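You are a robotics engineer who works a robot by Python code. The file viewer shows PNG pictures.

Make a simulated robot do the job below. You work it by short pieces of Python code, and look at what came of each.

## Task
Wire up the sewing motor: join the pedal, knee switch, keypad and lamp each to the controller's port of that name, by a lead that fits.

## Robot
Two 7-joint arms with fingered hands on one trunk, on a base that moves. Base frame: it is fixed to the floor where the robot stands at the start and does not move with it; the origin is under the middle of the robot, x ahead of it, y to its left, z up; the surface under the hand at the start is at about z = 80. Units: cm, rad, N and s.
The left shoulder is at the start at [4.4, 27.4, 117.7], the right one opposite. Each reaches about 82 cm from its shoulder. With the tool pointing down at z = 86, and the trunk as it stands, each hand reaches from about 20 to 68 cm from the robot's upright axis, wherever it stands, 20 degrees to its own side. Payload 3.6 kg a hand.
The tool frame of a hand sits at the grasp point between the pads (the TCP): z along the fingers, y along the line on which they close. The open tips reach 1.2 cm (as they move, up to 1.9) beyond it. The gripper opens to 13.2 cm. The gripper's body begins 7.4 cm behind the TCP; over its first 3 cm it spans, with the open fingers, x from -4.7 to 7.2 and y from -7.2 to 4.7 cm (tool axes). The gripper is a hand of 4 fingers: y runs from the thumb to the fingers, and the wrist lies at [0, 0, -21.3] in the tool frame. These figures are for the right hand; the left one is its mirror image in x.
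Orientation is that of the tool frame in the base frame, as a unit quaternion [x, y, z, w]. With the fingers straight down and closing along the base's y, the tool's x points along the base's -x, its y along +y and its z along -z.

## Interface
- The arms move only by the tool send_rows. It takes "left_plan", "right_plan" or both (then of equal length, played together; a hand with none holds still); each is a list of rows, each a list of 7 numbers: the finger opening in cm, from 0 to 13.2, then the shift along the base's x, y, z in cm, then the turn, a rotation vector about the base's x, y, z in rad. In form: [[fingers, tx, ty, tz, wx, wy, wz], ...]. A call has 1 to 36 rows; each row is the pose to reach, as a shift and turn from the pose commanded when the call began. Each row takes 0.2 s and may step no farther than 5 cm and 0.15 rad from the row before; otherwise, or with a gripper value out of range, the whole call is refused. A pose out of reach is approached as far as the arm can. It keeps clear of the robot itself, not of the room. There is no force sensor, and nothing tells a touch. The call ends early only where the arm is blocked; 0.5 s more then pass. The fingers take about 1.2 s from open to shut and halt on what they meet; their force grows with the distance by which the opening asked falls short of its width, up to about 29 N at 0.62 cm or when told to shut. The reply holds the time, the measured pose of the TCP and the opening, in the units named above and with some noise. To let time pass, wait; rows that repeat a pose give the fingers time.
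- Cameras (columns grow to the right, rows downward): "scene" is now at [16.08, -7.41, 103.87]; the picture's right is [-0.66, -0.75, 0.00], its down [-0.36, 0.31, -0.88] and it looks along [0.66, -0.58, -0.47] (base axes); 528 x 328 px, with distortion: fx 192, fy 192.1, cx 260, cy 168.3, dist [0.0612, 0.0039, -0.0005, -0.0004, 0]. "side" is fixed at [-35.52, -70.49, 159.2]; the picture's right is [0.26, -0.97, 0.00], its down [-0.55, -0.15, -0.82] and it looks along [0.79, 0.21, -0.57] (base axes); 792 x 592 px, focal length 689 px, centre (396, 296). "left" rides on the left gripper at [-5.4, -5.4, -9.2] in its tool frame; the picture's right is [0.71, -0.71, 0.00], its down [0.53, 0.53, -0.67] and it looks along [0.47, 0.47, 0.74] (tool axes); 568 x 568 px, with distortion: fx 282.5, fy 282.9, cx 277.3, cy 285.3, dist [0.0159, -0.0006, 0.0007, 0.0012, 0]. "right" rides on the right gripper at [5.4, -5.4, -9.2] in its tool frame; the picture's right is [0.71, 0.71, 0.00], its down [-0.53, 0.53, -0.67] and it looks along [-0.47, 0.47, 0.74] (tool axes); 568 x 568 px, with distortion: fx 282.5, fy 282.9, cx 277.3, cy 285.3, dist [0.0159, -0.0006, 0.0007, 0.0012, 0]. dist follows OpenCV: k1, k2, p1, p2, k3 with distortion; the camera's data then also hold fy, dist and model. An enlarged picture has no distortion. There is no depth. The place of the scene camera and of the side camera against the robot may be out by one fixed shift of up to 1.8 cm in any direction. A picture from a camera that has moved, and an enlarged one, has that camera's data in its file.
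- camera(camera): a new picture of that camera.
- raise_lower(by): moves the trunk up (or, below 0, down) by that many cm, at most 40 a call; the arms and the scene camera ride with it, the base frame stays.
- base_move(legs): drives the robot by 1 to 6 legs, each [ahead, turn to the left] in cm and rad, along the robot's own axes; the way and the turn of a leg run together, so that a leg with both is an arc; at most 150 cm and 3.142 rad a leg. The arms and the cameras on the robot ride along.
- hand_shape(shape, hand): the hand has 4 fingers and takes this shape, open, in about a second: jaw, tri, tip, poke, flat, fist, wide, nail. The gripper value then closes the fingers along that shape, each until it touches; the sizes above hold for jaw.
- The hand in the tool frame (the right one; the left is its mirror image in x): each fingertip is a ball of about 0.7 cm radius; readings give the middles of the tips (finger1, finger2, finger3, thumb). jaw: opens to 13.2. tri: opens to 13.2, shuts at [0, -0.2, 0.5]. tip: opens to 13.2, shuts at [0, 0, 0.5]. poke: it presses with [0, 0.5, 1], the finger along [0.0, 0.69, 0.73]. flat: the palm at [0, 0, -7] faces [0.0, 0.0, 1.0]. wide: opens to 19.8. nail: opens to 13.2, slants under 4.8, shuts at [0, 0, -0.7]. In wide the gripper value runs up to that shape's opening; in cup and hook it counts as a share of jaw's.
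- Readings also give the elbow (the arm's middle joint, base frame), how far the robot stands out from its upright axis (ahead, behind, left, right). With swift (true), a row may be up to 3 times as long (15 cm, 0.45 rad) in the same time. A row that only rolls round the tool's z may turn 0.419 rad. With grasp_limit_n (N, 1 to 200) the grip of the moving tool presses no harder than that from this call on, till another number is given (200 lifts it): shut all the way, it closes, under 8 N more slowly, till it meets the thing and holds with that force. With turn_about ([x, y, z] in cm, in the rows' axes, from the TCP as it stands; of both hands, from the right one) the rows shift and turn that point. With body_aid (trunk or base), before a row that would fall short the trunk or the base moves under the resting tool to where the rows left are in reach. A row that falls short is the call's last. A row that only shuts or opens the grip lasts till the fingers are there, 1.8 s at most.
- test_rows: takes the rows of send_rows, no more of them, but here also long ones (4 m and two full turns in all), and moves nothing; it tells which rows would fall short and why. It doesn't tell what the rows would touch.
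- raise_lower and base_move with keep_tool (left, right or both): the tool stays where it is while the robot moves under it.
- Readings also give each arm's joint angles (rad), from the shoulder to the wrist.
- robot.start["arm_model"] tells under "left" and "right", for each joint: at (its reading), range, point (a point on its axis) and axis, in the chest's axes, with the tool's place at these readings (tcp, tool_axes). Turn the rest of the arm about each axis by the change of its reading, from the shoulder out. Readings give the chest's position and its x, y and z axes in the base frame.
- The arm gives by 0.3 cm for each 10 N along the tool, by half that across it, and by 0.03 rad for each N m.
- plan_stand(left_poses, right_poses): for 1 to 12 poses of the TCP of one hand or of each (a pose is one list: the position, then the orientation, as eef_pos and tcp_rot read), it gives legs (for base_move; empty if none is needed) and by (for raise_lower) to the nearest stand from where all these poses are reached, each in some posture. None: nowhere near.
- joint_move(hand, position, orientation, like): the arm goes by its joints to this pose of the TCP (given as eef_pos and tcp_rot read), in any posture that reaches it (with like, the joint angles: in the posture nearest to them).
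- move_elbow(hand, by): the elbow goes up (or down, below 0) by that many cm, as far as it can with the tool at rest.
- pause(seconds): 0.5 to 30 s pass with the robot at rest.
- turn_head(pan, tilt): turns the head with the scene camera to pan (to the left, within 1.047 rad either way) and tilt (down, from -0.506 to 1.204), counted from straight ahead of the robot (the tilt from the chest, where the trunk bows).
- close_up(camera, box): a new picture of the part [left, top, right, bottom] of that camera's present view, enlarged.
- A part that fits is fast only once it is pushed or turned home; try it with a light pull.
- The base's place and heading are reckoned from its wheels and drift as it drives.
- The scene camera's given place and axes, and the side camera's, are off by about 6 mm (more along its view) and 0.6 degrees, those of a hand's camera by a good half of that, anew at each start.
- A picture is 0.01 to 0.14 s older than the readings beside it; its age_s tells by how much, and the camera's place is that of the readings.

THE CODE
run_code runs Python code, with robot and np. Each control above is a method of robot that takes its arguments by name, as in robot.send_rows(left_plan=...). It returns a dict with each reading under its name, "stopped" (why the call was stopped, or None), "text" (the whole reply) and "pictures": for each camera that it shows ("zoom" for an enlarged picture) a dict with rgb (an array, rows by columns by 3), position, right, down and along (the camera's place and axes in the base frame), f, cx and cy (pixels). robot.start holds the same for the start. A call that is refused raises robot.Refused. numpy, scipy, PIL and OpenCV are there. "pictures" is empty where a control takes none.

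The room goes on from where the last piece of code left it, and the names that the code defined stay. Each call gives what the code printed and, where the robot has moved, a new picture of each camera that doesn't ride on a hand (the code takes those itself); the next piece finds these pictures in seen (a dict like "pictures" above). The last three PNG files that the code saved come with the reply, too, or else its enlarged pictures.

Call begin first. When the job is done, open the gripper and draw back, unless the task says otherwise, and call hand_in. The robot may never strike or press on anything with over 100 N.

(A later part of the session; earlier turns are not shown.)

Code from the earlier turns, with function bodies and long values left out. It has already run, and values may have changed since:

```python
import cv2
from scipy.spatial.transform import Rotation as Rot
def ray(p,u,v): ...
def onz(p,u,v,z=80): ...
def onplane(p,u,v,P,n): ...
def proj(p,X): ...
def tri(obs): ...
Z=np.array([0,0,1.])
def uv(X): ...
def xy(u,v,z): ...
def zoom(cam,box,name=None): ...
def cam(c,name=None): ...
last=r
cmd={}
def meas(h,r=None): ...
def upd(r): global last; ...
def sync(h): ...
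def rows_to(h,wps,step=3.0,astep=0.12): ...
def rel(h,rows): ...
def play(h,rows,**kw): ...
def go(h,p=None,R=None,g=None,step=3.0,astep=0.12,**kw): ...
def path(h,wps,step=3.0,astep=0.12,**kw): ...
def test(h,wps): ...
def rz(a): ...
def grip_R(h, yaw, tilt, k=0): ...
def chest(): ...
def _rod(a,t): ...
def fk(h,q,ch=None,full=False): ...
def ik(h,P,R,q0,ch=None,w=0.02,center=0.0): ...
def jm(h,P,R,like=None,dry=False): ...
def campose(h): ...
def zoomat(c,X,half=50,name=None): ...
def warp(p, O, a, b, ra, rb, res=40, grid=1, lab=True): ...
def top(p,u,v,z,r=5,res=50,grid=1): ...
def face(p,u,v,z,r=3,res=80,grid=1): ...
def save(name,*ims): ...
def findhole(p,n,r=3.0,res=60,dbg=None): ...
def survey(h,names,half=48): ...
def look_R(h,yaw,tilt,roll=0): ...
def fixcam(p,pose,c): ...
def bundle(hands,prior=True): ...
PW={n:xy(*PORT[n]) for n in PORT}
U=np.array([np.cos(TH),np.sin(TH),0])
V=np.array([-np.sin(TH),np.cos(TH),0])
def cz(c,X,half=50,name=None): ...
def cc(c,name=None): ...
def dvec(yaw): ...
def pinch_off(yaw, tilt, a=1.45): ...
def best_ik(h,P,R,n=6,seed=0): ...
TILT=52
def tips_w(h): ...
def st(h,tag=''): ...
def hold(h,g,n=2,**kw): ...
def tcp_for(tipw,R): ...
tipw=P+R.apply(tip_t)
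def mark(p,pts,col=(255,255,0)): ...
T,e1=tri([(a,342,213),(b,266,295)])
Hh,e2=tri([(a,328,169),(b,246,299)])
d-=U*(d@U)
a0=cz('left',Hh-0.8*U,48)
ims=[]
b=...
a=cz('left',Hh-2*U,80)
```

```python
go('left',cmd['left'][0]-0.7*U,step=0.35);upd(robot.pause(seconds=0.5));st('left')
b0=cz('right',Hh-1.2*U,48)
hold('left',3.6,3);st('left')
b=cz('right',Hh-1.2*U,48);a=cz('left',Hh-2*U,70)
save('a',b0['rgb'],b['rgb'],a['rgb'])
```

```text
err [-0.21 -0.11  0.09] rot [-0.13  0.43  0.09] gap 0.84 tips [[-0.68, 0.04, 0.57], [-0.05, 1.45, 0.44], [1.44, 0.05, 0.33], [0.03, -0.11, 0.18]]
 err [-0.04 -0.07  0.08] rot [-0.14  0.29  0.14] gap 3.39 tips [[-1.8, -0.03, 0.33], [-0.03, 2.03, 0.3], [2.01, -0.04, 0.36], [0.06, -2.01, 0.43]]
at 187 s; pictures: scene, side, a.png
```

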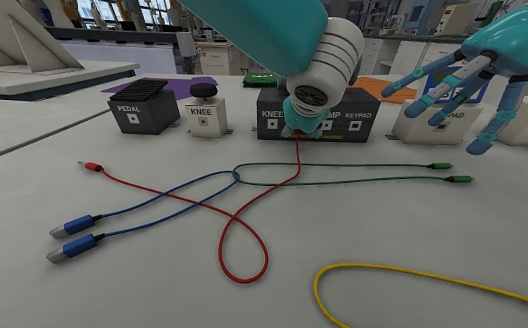

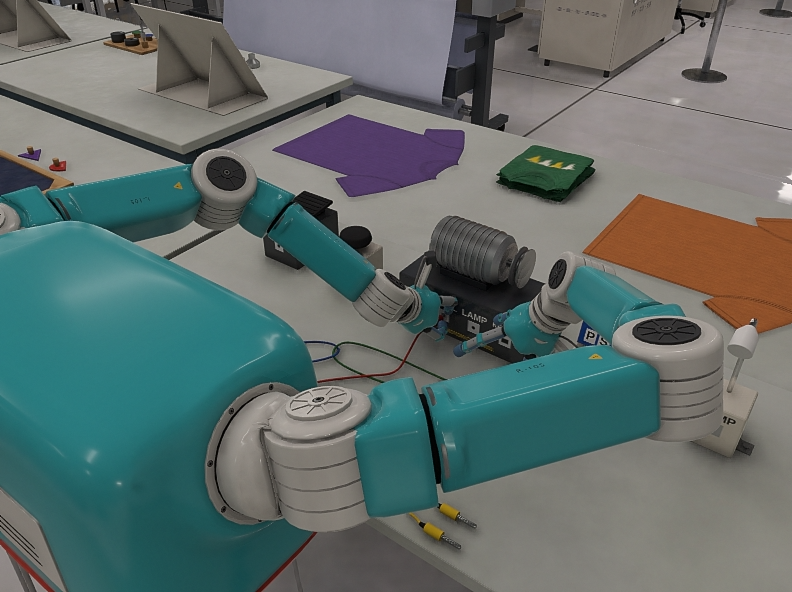

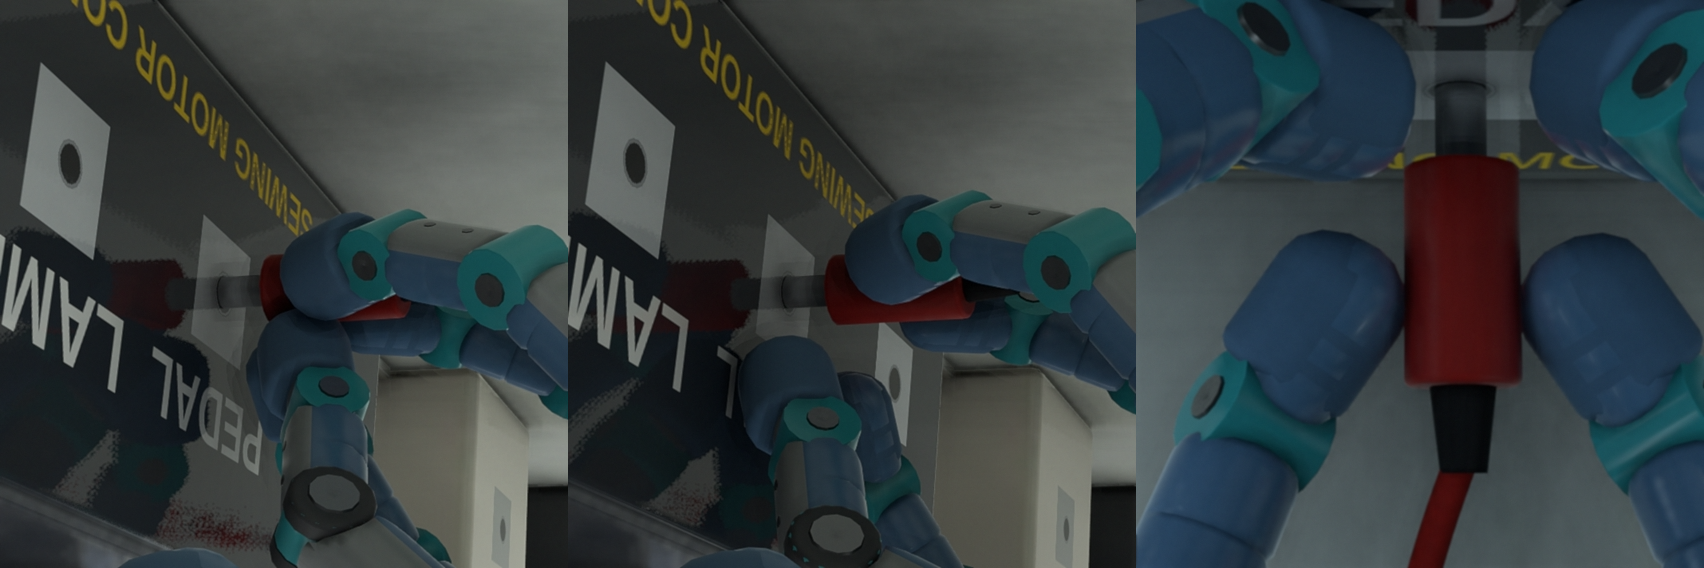

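```python
print('front',uv(onplane(b,265,290,Hh,V)),'rear',uv(onplane(b,398,285,Hh,V)),uv(onz(a,327,385,84.5)),'hole',uv(Hh))
rearw=Hh-(0.8+2.6)*U
def push_pose(h,rearw,gap_a=0.9,back=0.75,tilt=TILT):
    return rearw-back*U-pinch_off(0,tilt,gap_a)
hold('left',3.6,2,grasp_limit_n=30)
Pp=push_pose('left',rearw);print(uv(Pp),uv(cmd['left'][0]))
go('left',Pp-0.4*U+0.0*Z,step=0.7);hold('left',1.35,3);upd(robot.pause(seconds=0.8));st('left');print(tips_w('left'))
b=cz('right',Hh-2.0*U,48);a=cz('left',Hh-3*U,80)
save('a',b['rgb'],a['rgb'])
```

```text
front [ 78.54 -24.64  84.31] rear [ 75.87 -24.64  84.33] [ 75.73 -24.66  84.5 ] hole [ 79.4  -24.64  84.53]
[ 75.41 -24.64  85.55] [ 77.53 -24.55  85.68]
 err [-0.11  0.06  0.19] rot [-0.14  0.29  0.14] gap 1.3 tips [[-1.34, 0.01, 0.49], [0.0, 1.42, 0.64], [1.31, -0.03, 0.43], [-0.02, -1.37, 0.56]]
[[ 75.87 -23.63  86.17]
 [ 74.78 -23.59  84.55]
 [ 74.68 -25.54  84.77]
 [ 75.95 -25.54  86.17]]
at 191 s; pictures: scene, side, a.png
```

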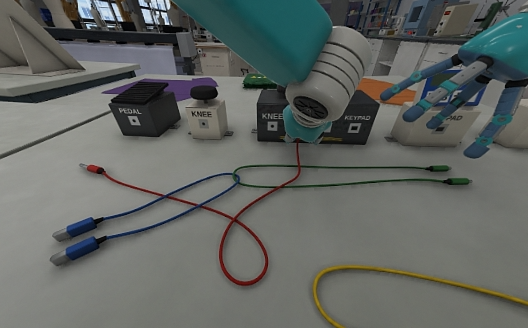

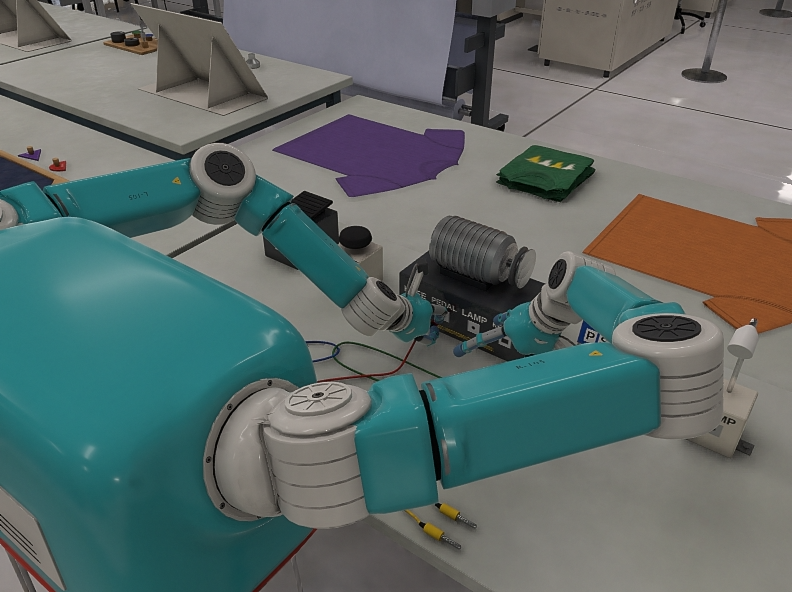

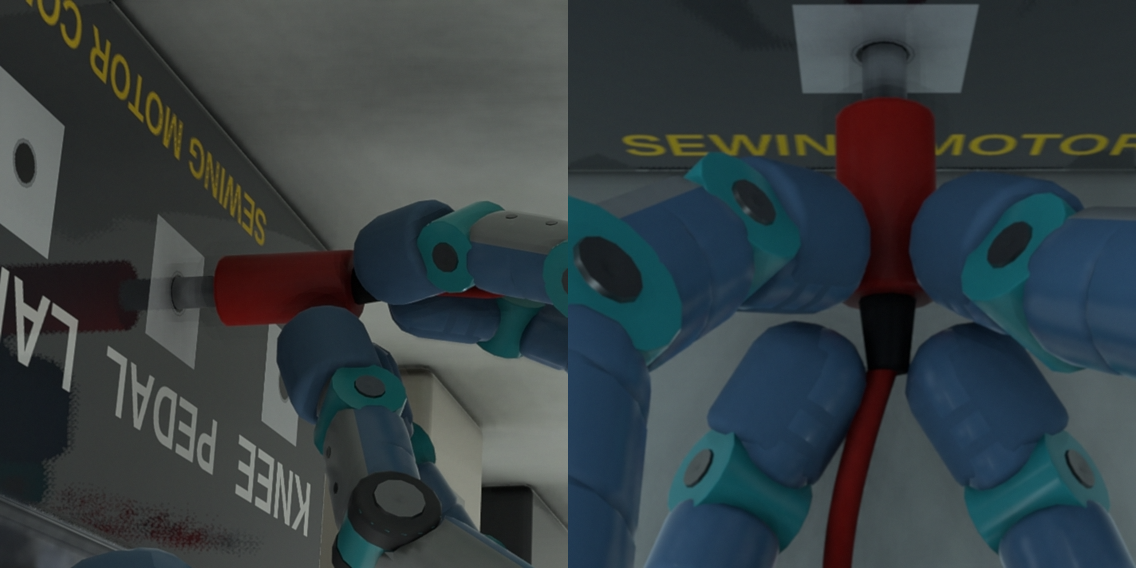

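```python
go('left',cmd['left'][0]-0.22*Z-0.04*V,g=1.0)
ims=[]
def redfront(p,v,z,ch='r',u0=76,u1=79.6):
    im=warp(p,v*V,U,Z,(u0,u1),(z+0.35,z-0.35),100,0).astype(float).mean(0)
    m={'r':(im[:,0]>1.6*im[:,1])&(im[:,0]>35),'y':(im[:,0]>2*im[:,2])&(im[:,0]>50),'g':(im[:,1]>1.35*im[:,0]),'b':(im[:,2]>2.2*im[:,0])}[ch]
    idx=np.where(m)[0];return round(u0+idx.max()/100,2) if len(idx) else None
for s in (0.5,0.3,0.3,0.3,0.3,0.3):
    go('left',cmd['left'][0]+s*U);upd(robot.pause(seconds=0.5));st('left',s)
    b=cz('right',Hh-1.6*U,48);ims.append(b['rgb'][170:410,130:550]);print('   front',redfront(b,-24.64,84.4))
    if uv(meas('left')[0]-cmd['left'][0])[0]<-0.85: break
while len(ims)<6: ims.append(ims[-1]*0)
save('a',np.vstack([np.hstack(ims[:3]),np.hstack(ims[3:])]));a=cz('left',Hh-3*U,80,'b')
```

```text
0.5 err [-0.02 -0.11  0.05] rot [-0.14  0.29  0.14] gap 0.98 tips [[-1.1, -0.06, 0.48], [0.01, 1.3, 0.58], [1.35, 0.05, 0.56], [0.05, -1.27, 0.51]]
   front 78.73
0.3 err [-0.19  0.06 -0.1 ] rot [-0.15  0.53  0.06] gap 0.98 tips [[-1.1, -0.06, 0.48], [0.04, 1.2, 0.63], [1.21, 0.04, 0.57], [0.05, -1.27, 0.51]]
   front 78.73
0.3 err [-0.43  0.05 -0.13] rot [-0.05  0.7   0.05] gap 0.99 tips [[-1.1, -0.06, 0.48], [0.04, 1.2, 0.63], [1.2, -0.02, 0.52], [0.05, -1.27, 0.51]]
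   front 78.73
0.3 err [-0.7  -0.11 -0.04] rot [ 0.09  0.69 -0.01] gap 1.02 tips [[-1.17, 0.03, 0.55], [-0.05, 1.33, 0.52], [1.2, -0.02, 0.52], [0.05, -1.27, 0.51]]
   front 78.62
0.3 err [-0.63 -0.03 -0.03] rot [0.05 0.72 0.09] gap 1.01 tips [[-1.17, 0.03, 0.55], [0.01, 1.32, 0.59], [1.2, -0.02, 0.52], [0.05, -1.27, 0.51]]
   front 79.09
0.3 err [-0.58  0.01 -0.12] rot [0.05 0.72 0.09] gap 1.0 tips [[-1.17, 0.03, 0.55], [0.05, 1.13, 0.62], [1.2, -0.02, 0.52], [0.05, -1.27, 0.51]]
   front 79.3
at 199 s; pictures: scene, side, a.png, b.png
```

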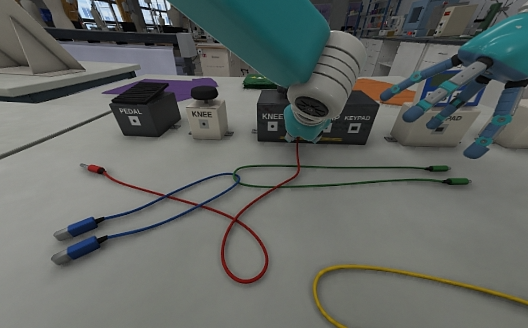

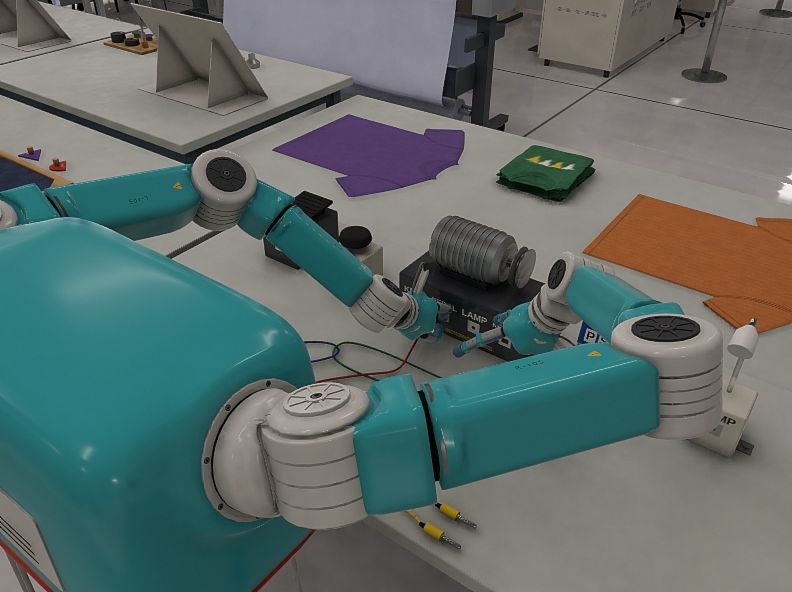

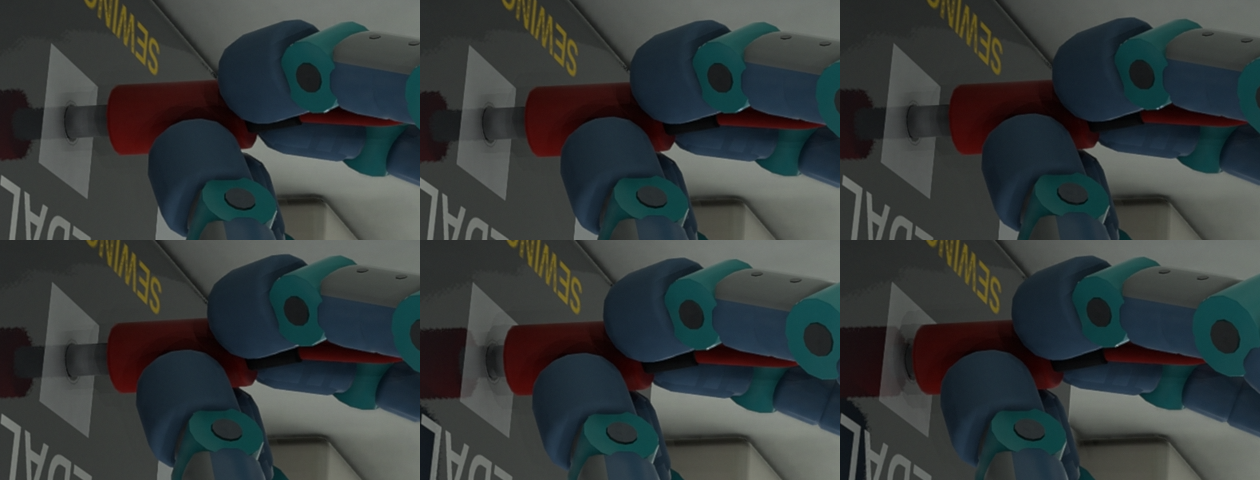

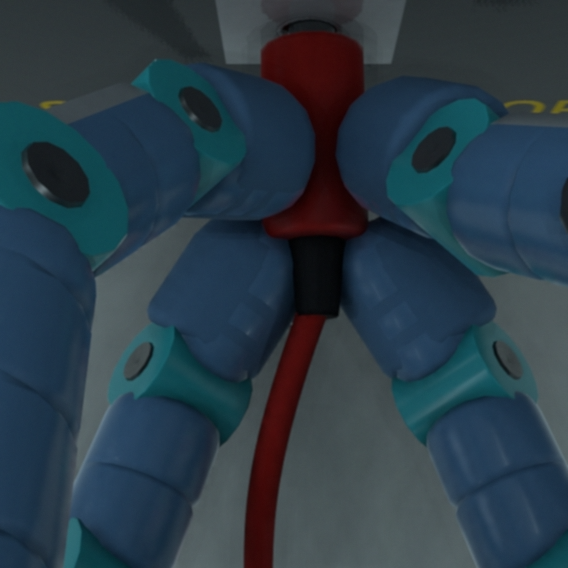

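```python
ims=[]
for s in (0.25,0.2,0.2):
    go('left',cmd['left'][0]+s*U);upd(robot.pause(seconds=0.5));st('left',s)
    b=cz('right',Hh-1.6*U,48);ims.append(b['rgb'][170:410,130:550]);print('   front',redfront(b,-24.64,84.4,u1=79.9))
    if uv(meas('left')[0]-cmd['left'][0])[0]<-0.95: break
go('left',cmd['left'][0]-1.3*U,step=0.5);upd(robot.pause(seconds=0.5));st('left')
b=cz('right',Hh-1.6*U,48);a=cz('left',Hh-1.5*U,60)
save('a',*ims);save('b',b['rgb'],a['rgb'])
```

```text
0.25 err [-0.62 -0.03 -0.05] rot [0.03 0.82 0.07] gap 1.01 tips [[-1.17, 0.03, 0.55], [-0.02, 1.21, 0.47], [1.2, -0.02, 0.52], [0.05, -1.27, 0.51]]
   front 79.5
0.2 err [-0.6   0.    0.06] rot [0.1  1.01 0.16] gap 1.05 tips [[-1.17, 0.03, 0.55], [-0.02, 1.21, 0.47], [1.2, -0.02, 0.52], [0.05, -1.27, 0.51]]
   front 79.53
0.2 err [-0.77 -0.02  0.05] rot [0.14 0.98 0.06] gap 1.04 tips [[-1.17, 0.03, 0.55], [-0.02, 1.21, 0.47], [1.2, -0.02, 0.52], [0.05, -1.27, 0.51]]
   front 79.49
 err [0.02 0.2  0.04] rot [-0.18  0.32  0.24] gap 0.92 tips [[-1.17, 0.03, 0.55], [-0.07, 1.03, 0.41], [1.22, 0.01, 0.57], [0.05, -1.27, 0.51]]
at 203 s; pictures: scene, side, a.png, b.png
```

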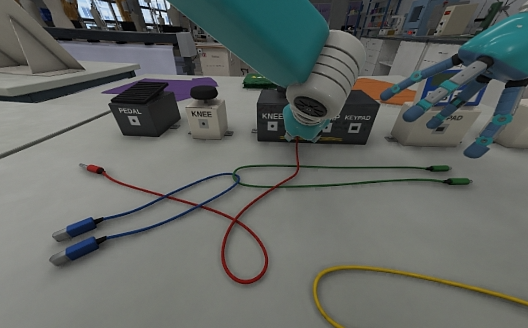

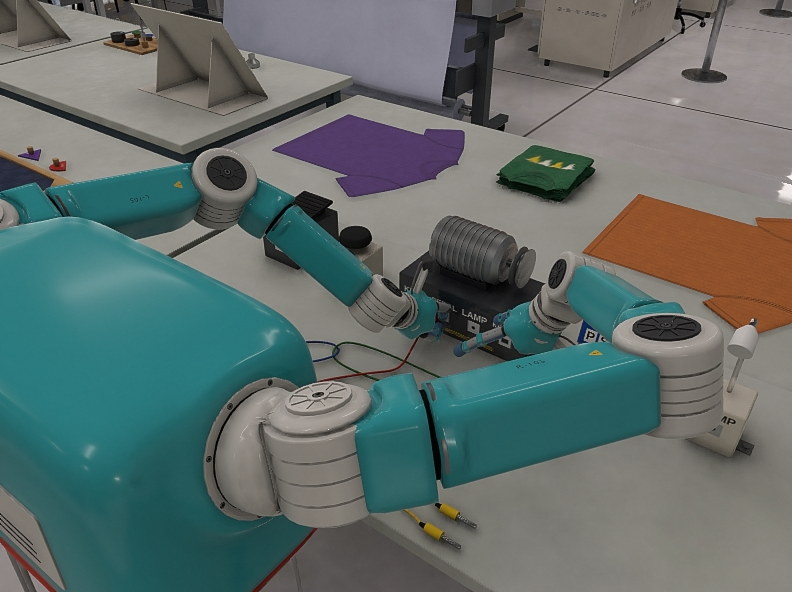

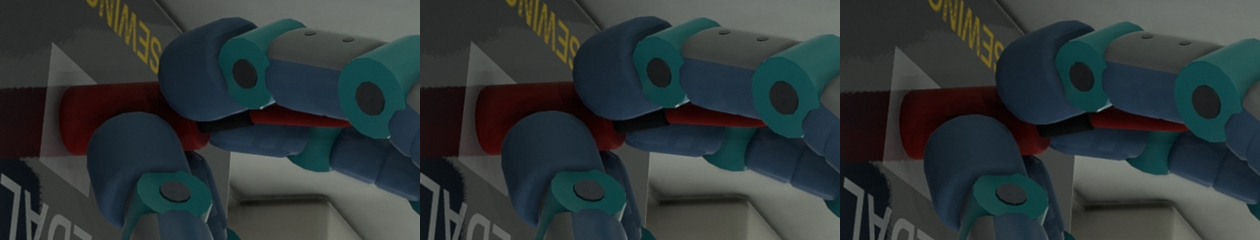

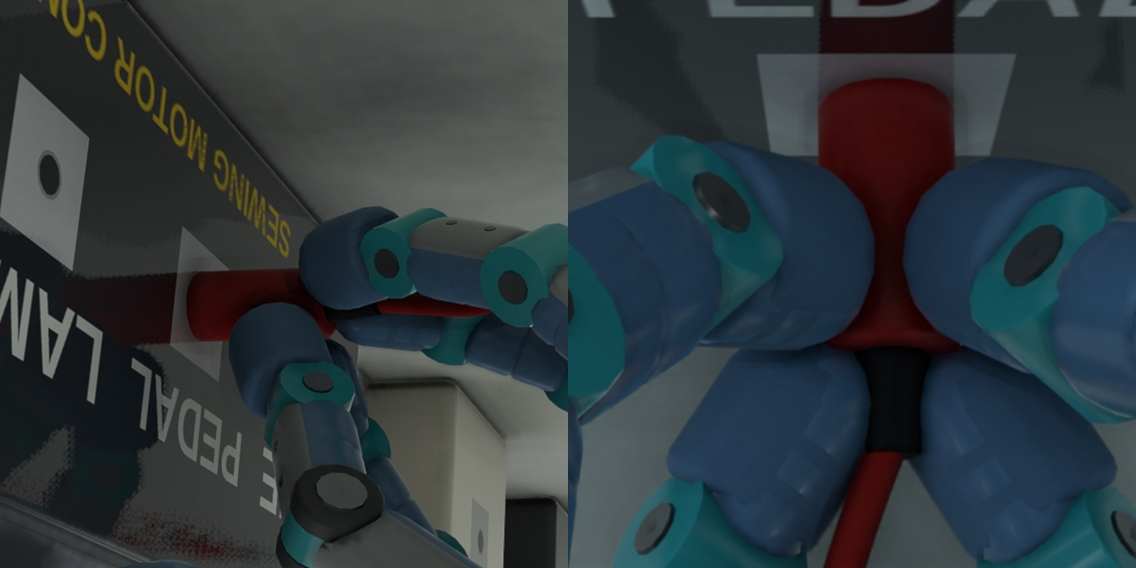

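```python
go('left',cmd['left'][0]+0.15*U)
hold('left',0,3,grasp_limit_n=6)
go('left',cmd['left'][0]-0.35*U,step=0.15);st('left','pull')
b=cz('right',Hh-1.6*U,48);print(redfront(b,-24.64,84.4,u1=79.9))
go('left',cmd['left'][0]+0.2*U)
hold('left',3.6,3,grasp_limit_n=30)
go('left',cmd['left'][0]-2*U+3*Z,step=1.5);go('left',cmd['left'][0]-3*U+8*Z)
b2=cz('right',Hh-1.6*U,48);print(redfront(b2,-24.64,84.4,u1=79.9))
save('a',b['rgb'],b2['rgb'])
```

```text
pull err [0.2  0.   0.08] rot [-0.24  0.12  0.14] gap 0.35 tips [[-0.81, -0.03, 0.54], [0.04, 1.09, 0.63], [1.03, -0.03, 0.64], [-0.04, -0.71, 0.45]]
79.74
79.73
at 210 s; pictures: scene, side, a.png
```

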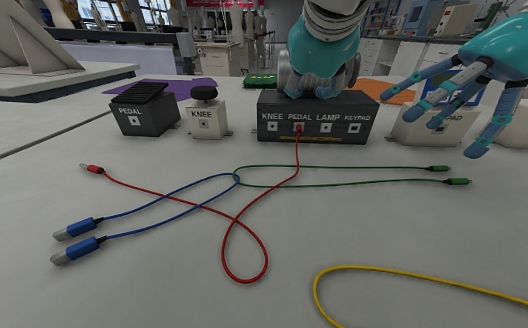

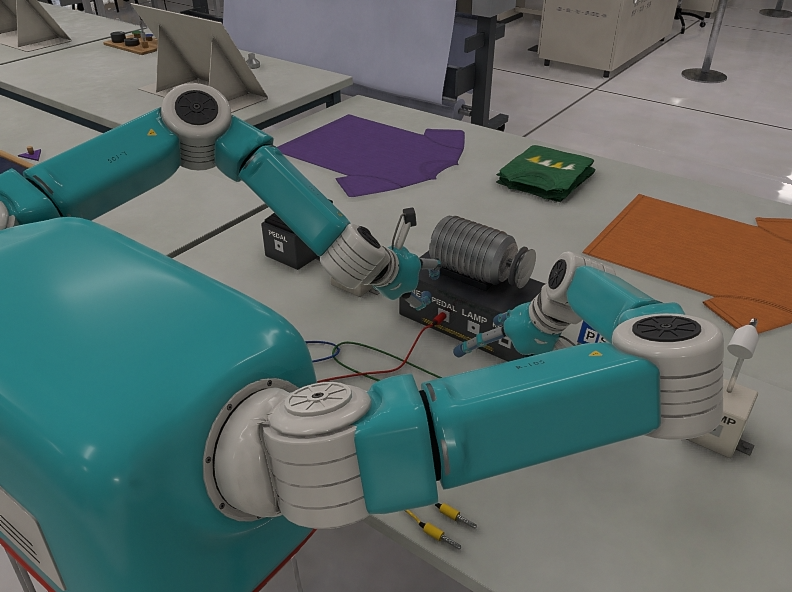

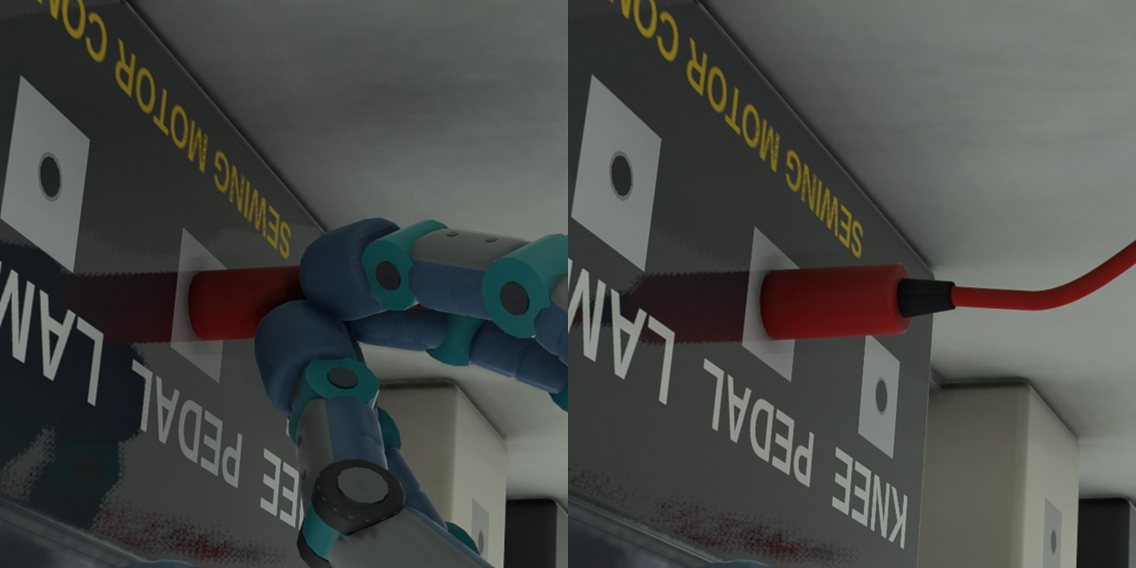

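```python
def colmask(im,ch):
    im=im.astype(float);r,g,b=im[...,0],im[...,1],im[...,2]
    return {'r':(r>1.6*g)&(r>35),'y':(r>1.8*b)&(r>50)&(g>1.5*b),'g':(g>1.4*r)&(g>1.25*b)&(g>25),'b':(b>2.6*r)&(b>1.5*g)&(b>40)}[ch]
def measure_plug(h,ch,C,yaw,zc=80.7,half=100,name='a',k=0.75):
    p=cz(h,C,half);u,v,_=uv(C);res=50;r=5
    im=top(p,u,v,zc,r,res,0);m=colmask(im,ch).astype(np.uint8)
    m=cv2.morphologyEx(m,cv2.MORPH_CLOSE,np.ones((5,5),np.uint8))
    m=cv2.morphologyEx(m,cv2.MORPH_OPEN,cv2.getStructuringElement(cv2.MORPH_ELLIPSE,(int(k*res)|1,)*2))
    N,L,stt,ce=cv2.connectedComponentsWithStats(m)
    i=min(range(1,N),key=lambda i:np.hypot(*(ce[i]-r*res)))
    ys,xs=np.where(L==i);pts=np.c_[u+r-ys/res,v+r-xs/res];c=pts.mean(0)
    w,e=np.linalg.eigh(np.cov(pts.T));d=e[:,1];a0=np.radians(yaw)
    if d@[np.cos(a0),np.sin(a0)]<0: d=-d
    s=(pts-c)@d;t=(pts-c)@[-d[1],d[0]]
    y=np.degrees(np.arctan2(d[1],d[0]));print('centre',c,'yaw',round(y,1),'len',round(np.ptp(s),2),'wid',round(np.ptp(t),2))
    g=top(p,u,v,zc,r,res,1);cs,_=cv2.findContours((L==i).astype(np.uint8),cv2.RETR_EXTERNAL,cv2.CHAIN_APPROX_NONE);g=cv2.drawContours(g.copy(),cs,-1,(255,255,255),1)
    if name: save(name,g,p['rgb'])
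    return xy(c[0],c[1],zc),y
def grasp_pose(h,C,yaw,fwd=-0.3,zt=82.12,k=2,tilt=TILT):
    # fwd: place of the shut lower fingertips along the plug, from the body's middle
    P=C+fwd*dvec(yaw)-pinch_off(yaw,tilt,1.1);P[2]=zt
    return P,grip_R(h,yaw,tilt,k)
go('right',xy(62,-52,99),grip_R('right',80,20,0))
C=xy(63.1,15.9,80.7);yaw=72
P,R=grasp_pose('left',C,yaw)
path('left',[(xy(62,0,98),grip_R('left',35,TILT,2),5.5),(P+[0,0,10],R),(P+[0,0,4],R)]);upd(robot.pause(seconds=0.5))
C,yaw=measure_plug('left','r',C,yaw)
```

```text
centre [63.31 15.83] yaw 73.1 len 2.73 wid 1.34
at 216 s; pictures: scene, side, a.png
```

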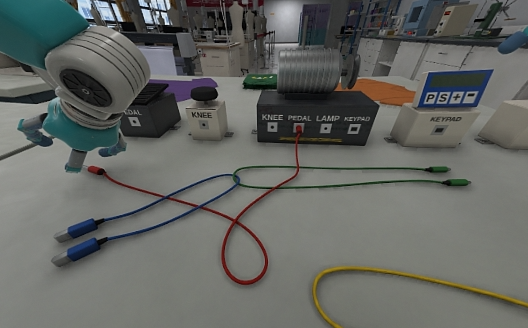

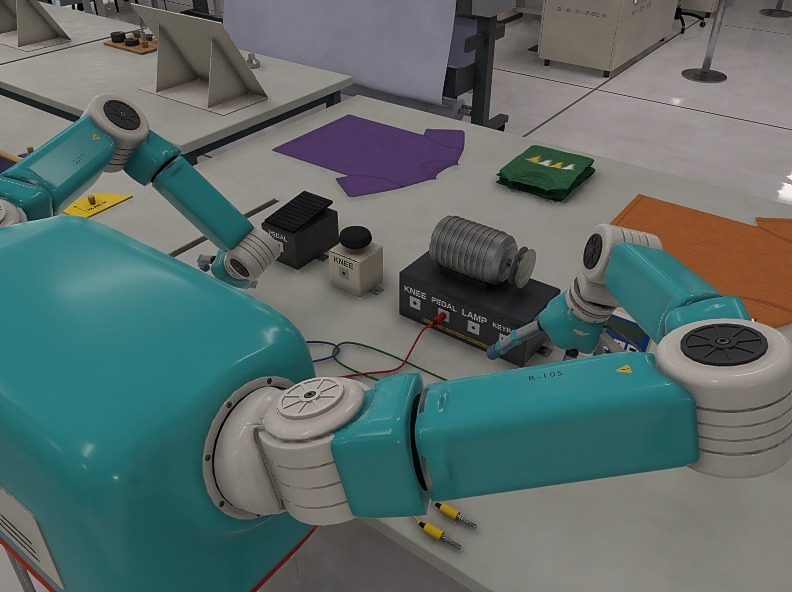

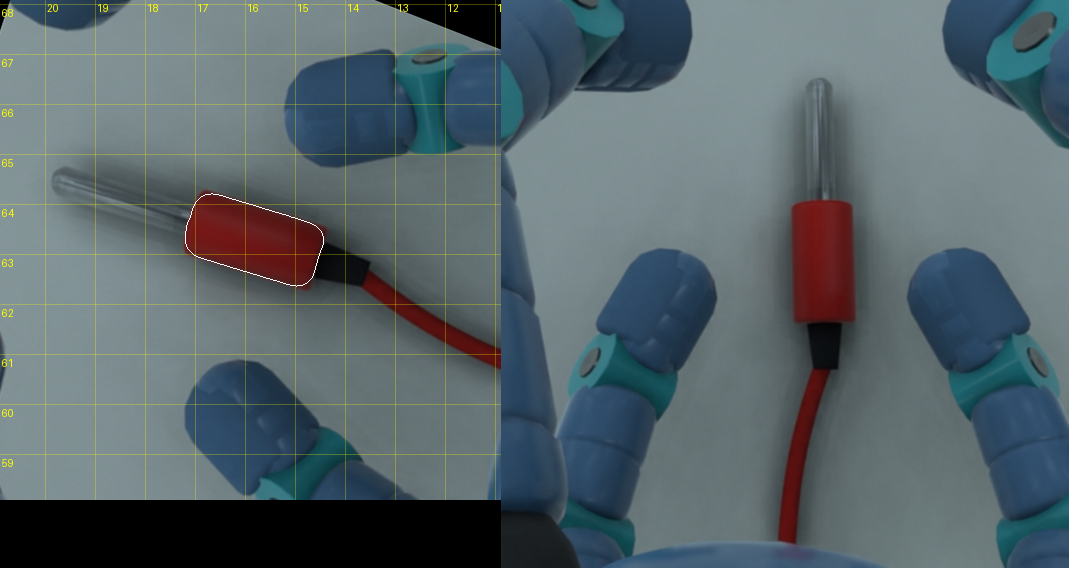

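```python
HELD={}
def pick(h,C,yaw,fwd=-0.3,zt=82.12,g0=3.6,g1=2.5,F=20,Lh=1.3,pin=2.95,k=2,tilt=TILT,lift=3):
    P,R=grasp_pose(h,C,yaw,fwd,zt,k,tilt)
    go(h,P+[0,0,2.0],R,g0,step=1.5,grasp_limit_n=30);upd(robot.pause(seconds=0.6))
    e=meas(h)[0]-cmd[h][0];P=P-0.7*e*[1,1,0]
    go(h,P+[0,0,0.4],step=0.8);upd(robot.pause(seconds=0.5))
    a=cz(h,C,90)
    hold(h,g1,3);go(h,P);upd(robot.pause(seconds=0.5));st(h,'pre');print(tips_w(h)[:,2])
    hold(h,0,4,grasp_limit_n=F);st(h,'shut')
    Pm,Rm=meas(h);HELD[h]=(Rm.inv().apply(C+(Lh+pin)*dvec(yaw)-Pm),Rm.inv().apply(dvec(yaw)))
    b=cz(h,C+dvec(yaw),90)
    go(h,P+[0,0,lift],step=0.8);st(h,'up')
    c=cz(h,C+dvec(yaw)+[0,0,lift],90)
    save('a',a['rgb'],b['rgb'],c['rgb'])
pick('left',C-0.03*Z,yaw)
```

```text
pre err [-0.2  -0.    0.11] rot [-0.35  0.28 -0.21] gap 2.45 tips [[-1.87, 0.03, 0.46], [-0.02, 1.88, 0.58], [1.95, -0.04, 0.47], [-0.09, -1.89, 0.49]]
[82.96 80.84 80.88 83.02]
shut err [-0.19  0.    0.12] rot [-0.35  0.28 -0.21] gap 0.85 tips [[-0.63, 0.01, 0.49], [0.02, 1.39, 0.4], [1.48, 0.01, 0.42], [0.06, -0.32, 0.23]]
up err [-0.01  0.08  0.13] rot [-0.35  0.28 -0.21] gap 0.84 tips [[-0.63, 0.01, 0.49], [0.02, 1.39, 0.4], [1.48, 0.01, 0.42], [0.06, -0.32, 0.23]]
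at 225 s; pictures: scene, side, a.png
```

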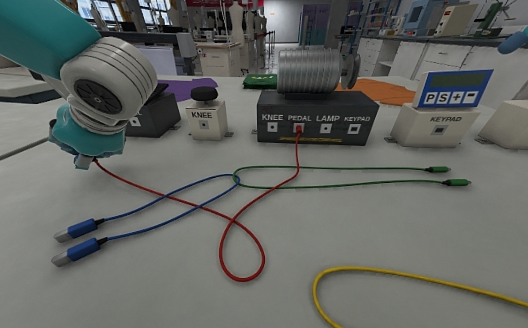

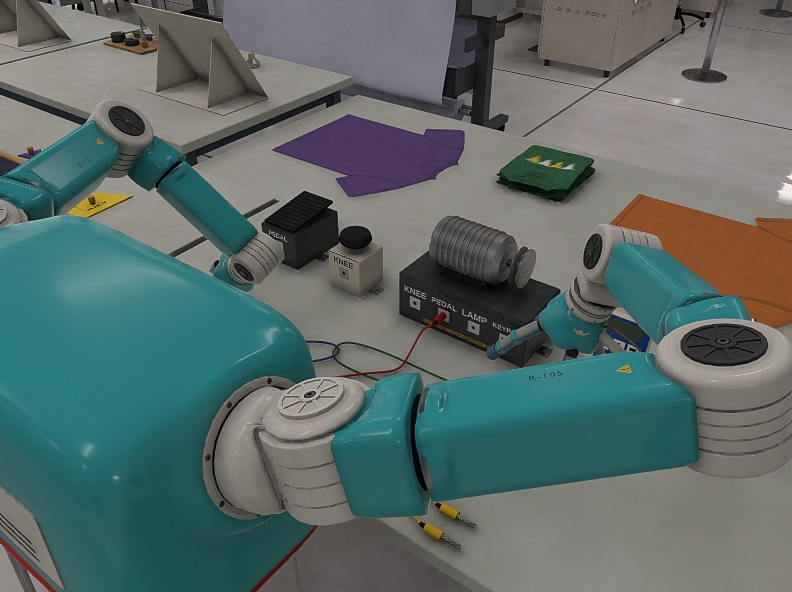

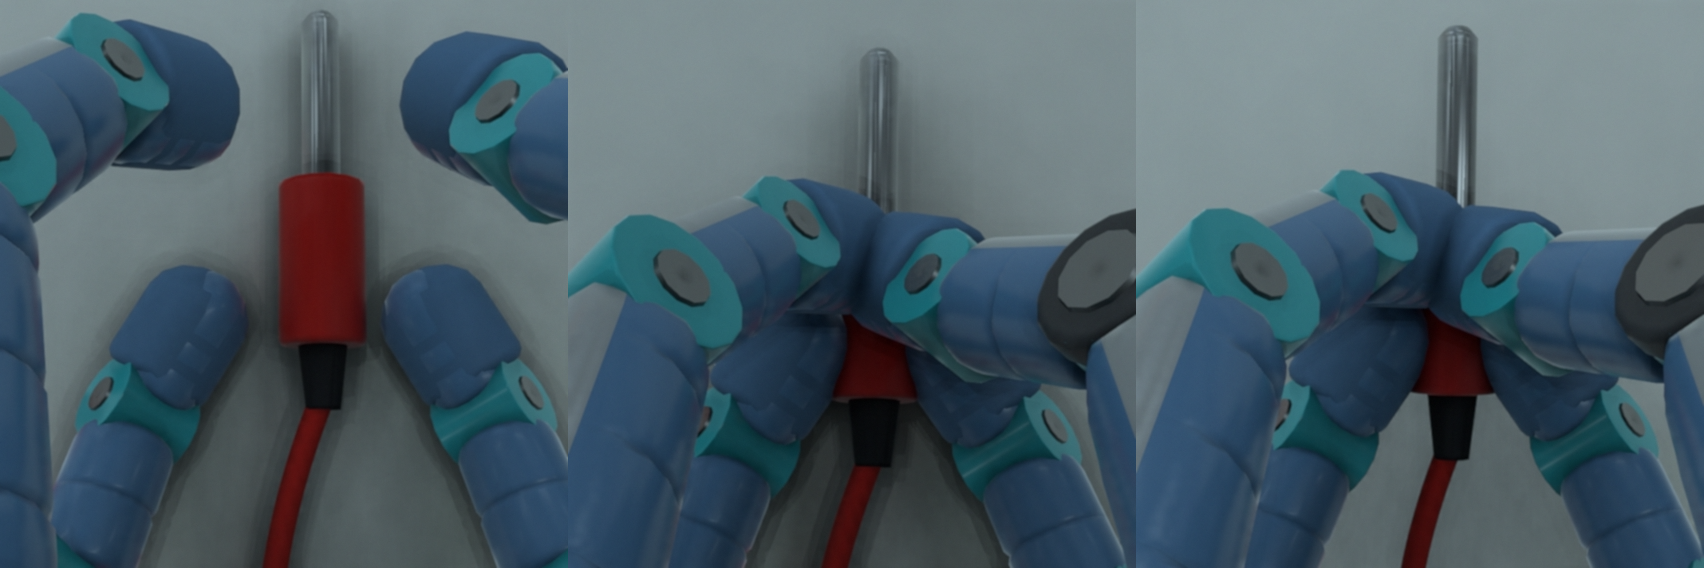

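```python
def tipw(h):
    P,R=meas(h);return P+R.apply(HELD[h][0]),R.apply(HELD[h][1])
def pose_for(h,tip,R): return tip-R.apply(HELD[h][0])
def pair(h,X,ha=55,hb=50,pts=(),name='a'):
    o='left' if h=='right' else 'right'
    a=cz(h,X,ha);b=cz(o,X,hb);save(name,mark(a,pts),mark(b,pts));return a,b
Rins=grip_R('left',0,TILT,2)
path('left',[(cmd['left'][0]+[0,0,3],),(pose_for('left',PW['pedal']-7*U+2*Z,Rins),Rins),(pose_for('left',PW['pedal']-2.5*U,Rins),Rins)],step=1.2,astep=0.08)
Ro=grip_R('right',75,28,0);Po=xy(67,-14,92)
print(ik('right',Po,Ro,np.array(last['right_joint angles'])))
path('right',[(xy(64,-30,96),Ro),(Po,Ro)])
upd(robot.pause(seconds=0.5))
T,D=tipw('left');print(uv(T))
a,b=pair('left',T+0.3*U,70,48,[T,T-2.95*D,PW['pedal']])
```

```text
(array([ 1.67,  0.38, -1.63,  1.3 ,  1.82, -0.77, -0.92]), np.float64(3.587150305232305e-05), np.float64(0.7802164159475591))
[76.96 17.14 84.6 ]
at 234 s; pictures: scene, side, a.png
```

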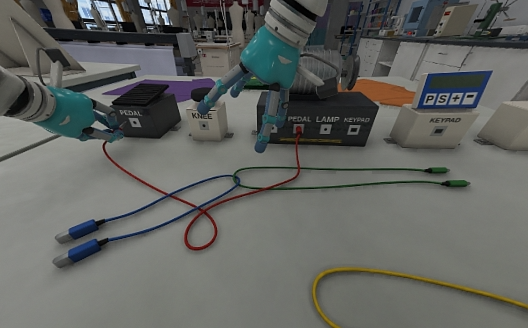

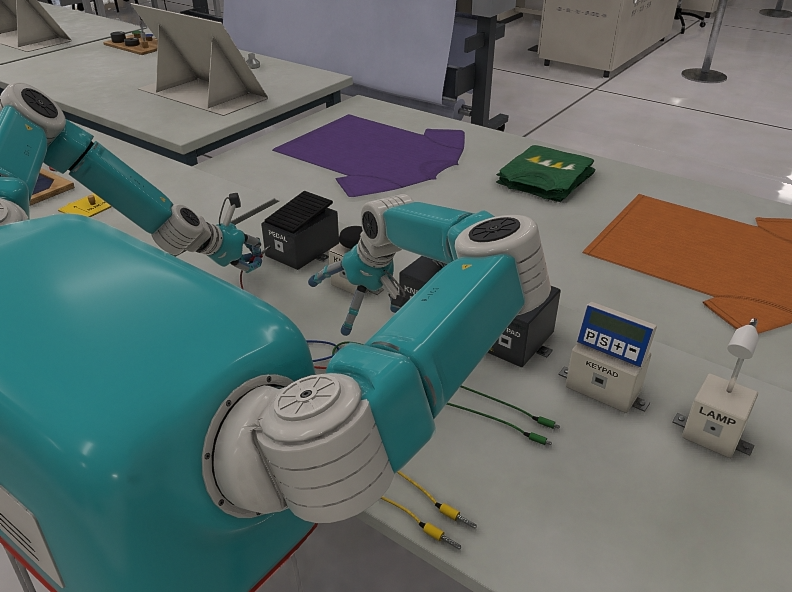

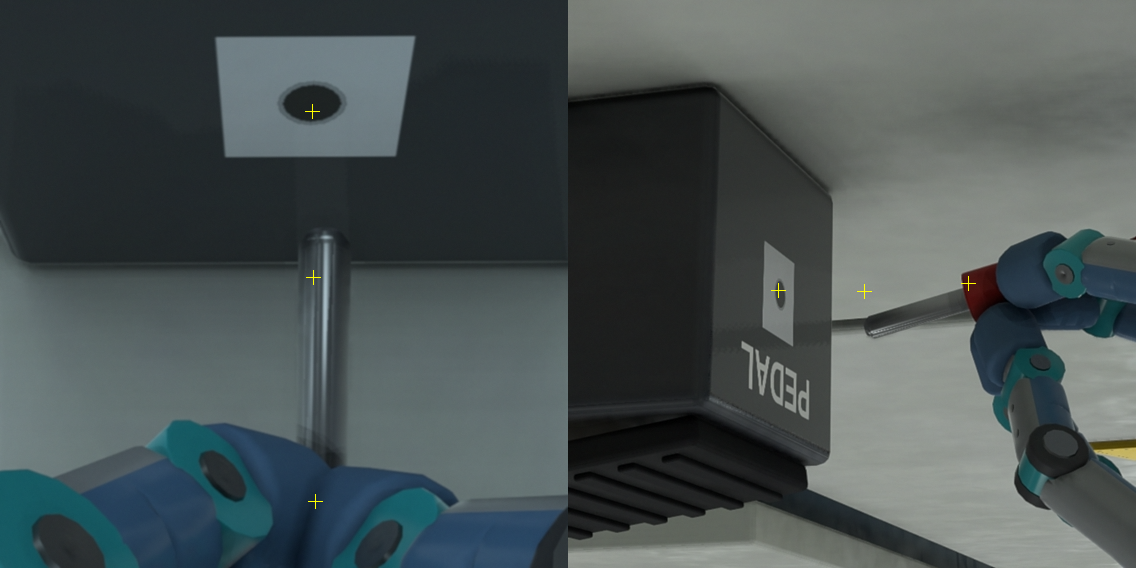

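```python
def set_held(h,T,D):
    P,R=meas(h);D=D/np.linalg.norm(D);HELD[h]=(R.inv().apply(T-P),R.inv().apply(D))
def level(h,dirw=None):
    R=cmd[h][1];D=R.apply(HELD[h][1]);t=U if dirw is None else dirw;ax=np.cross(D,t);ang=np.arcsin(np.linalg.norm(ax))
    return Rot.from_rotvec(ax/np.linalg.norm(ax)*ang)*R
T,e1=tri([(a,324,238),(b,299,327)]);Hh,e2=tri([(a,312,103),(b,213,293)]);print(uv(T),e1,uv(Hh),e2)
B=onplane(b,401,298,T,V);B=B+V*((onz(a,322,440,B[2])-B)@V);print(uv(B),np.degrees(np.arcsin((T-B)[2]/np.linalg.norm(T-B))),np.linalg.norm(T-B))
set_held('left',T,T-B);Rins=level('left')
e=meas('left')[0]-cmd['left'][0]
go('left',pose_for('left',Hh-2.5*U,Rins),Rins,step=0.6,astep=0.05)
go('left',pose_for('left',Hh-0.7*U,Rins),Rins,step=0.6);upd(robot.pause(seconds=0.5));st('left')
T,D=tipw('left');a,b=pair('left',Hh-0.8*U,48,48,[T,T-2.95*D,Hh])
```

```text
[76.88 17.06 85.63] [0.03 0.03] [79.43 17.16 84.48] [0.06 0.06]
[73.99 17.07 85.02] 11.898815842696875 2.9494212839717733
 err [-0.1  -0.07  0.2 ] rot [0.02 0.36 0.08] gap 0.83 tips [[-0.63, 0.01, 0.49], [0.02, 1.39, 0.4], [1.48, 0.01, 0.42], [0.06, -0.32, 0.23]]
at 237 s; pictures: scene, side, a.png
```

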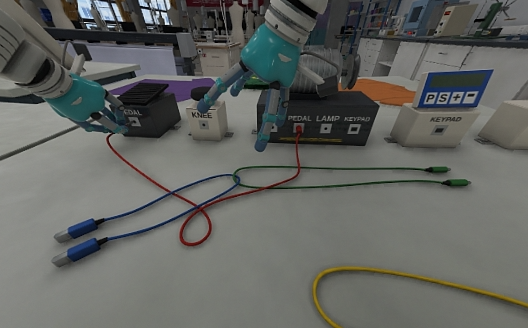

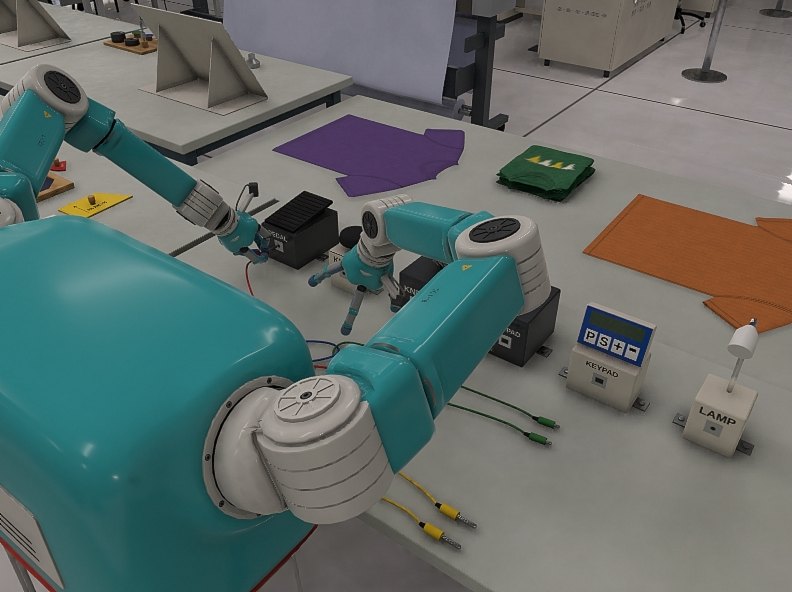

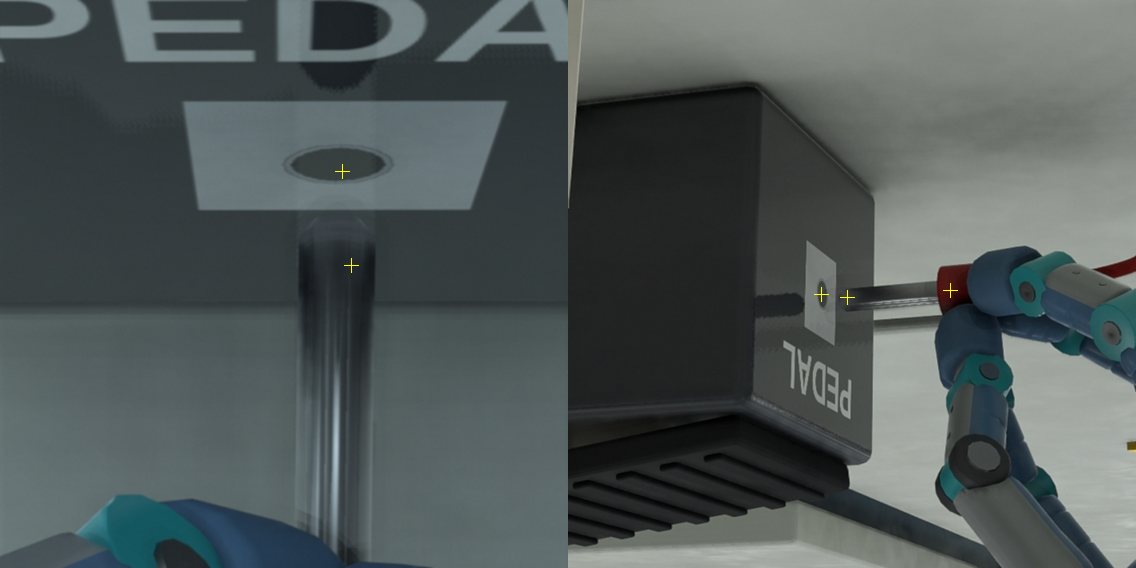

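```python
T,e1=tri([(a,337,218),(b,270,300)]);Hh,e2=tri([(a,338,164),(b,254,294)]);print(uv(T),e1,uv(Hh),e2)
d=Hh-T;du=d@U;d-=U*du;print(uv(d),du)
go('left',cmd['left'][0]+d+(du-0.2)*U);upd(robot.pause(seconds=0.5));st('left')
b0=cz('right',Hh-0.8*U,48)
go('left',cmd['left'][0]+1.2*U,step=0.25);st('left')
b1=cz('right',Hh-0.8*U,48)
if uv(meas('left')[0]-cmd['left'][0])[0]>-0.3:
    go('left',cmd['left'][0]+0.9*U,step=0.25);st('left')
b2=cz('right',Hh-0.8*U,48);a=cz('left',Hh-1.5*U,70,'b')
save('a',*[cv2.resize(x['rgb'][200:400,200:450],None,fx=2,fy=2,interpolation=cv2.INTER_CUBIC) for x in (b0,b1,b2)])
```

```text
[78.97 17.22 84.68] [0.02 0.02] [79.46 17.21 84.47] [0.03 0.03]
[ 0.   -0.01 -0.2 ] 0.484793418285266
 err [ 0.01 -0.02  0.13] rot [0.02 0.36 0.08] gap 0.83 tips [[-0.63, 0.01, 0.49], [0.02, 1.39, 0.4], [1.48, 0.01, 0.42], [0.06, -0.32, 0.23]]
 err [-0.1   0.03  0.13] rot [0.02 0.36 0.08] gap 0.83 tips [[-0.63, 0.01, 0.49], [0.02, 1.39, 0.4], [1.48, 0.01, 0.42], [0.06, -0.32, 0.23]]
 err [-0.29 -0.09  0.05] rot [-0.04  0.49  0.17] gap 0.83 tips [[-0.63, 0.01, 0.49], [0.02, 1.39, 0.4], [1.48, 0.01, 0.42], [0.06, -0.32, 0.23]]
at 240 s; pictures: scene, side, b.png, a.png
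```

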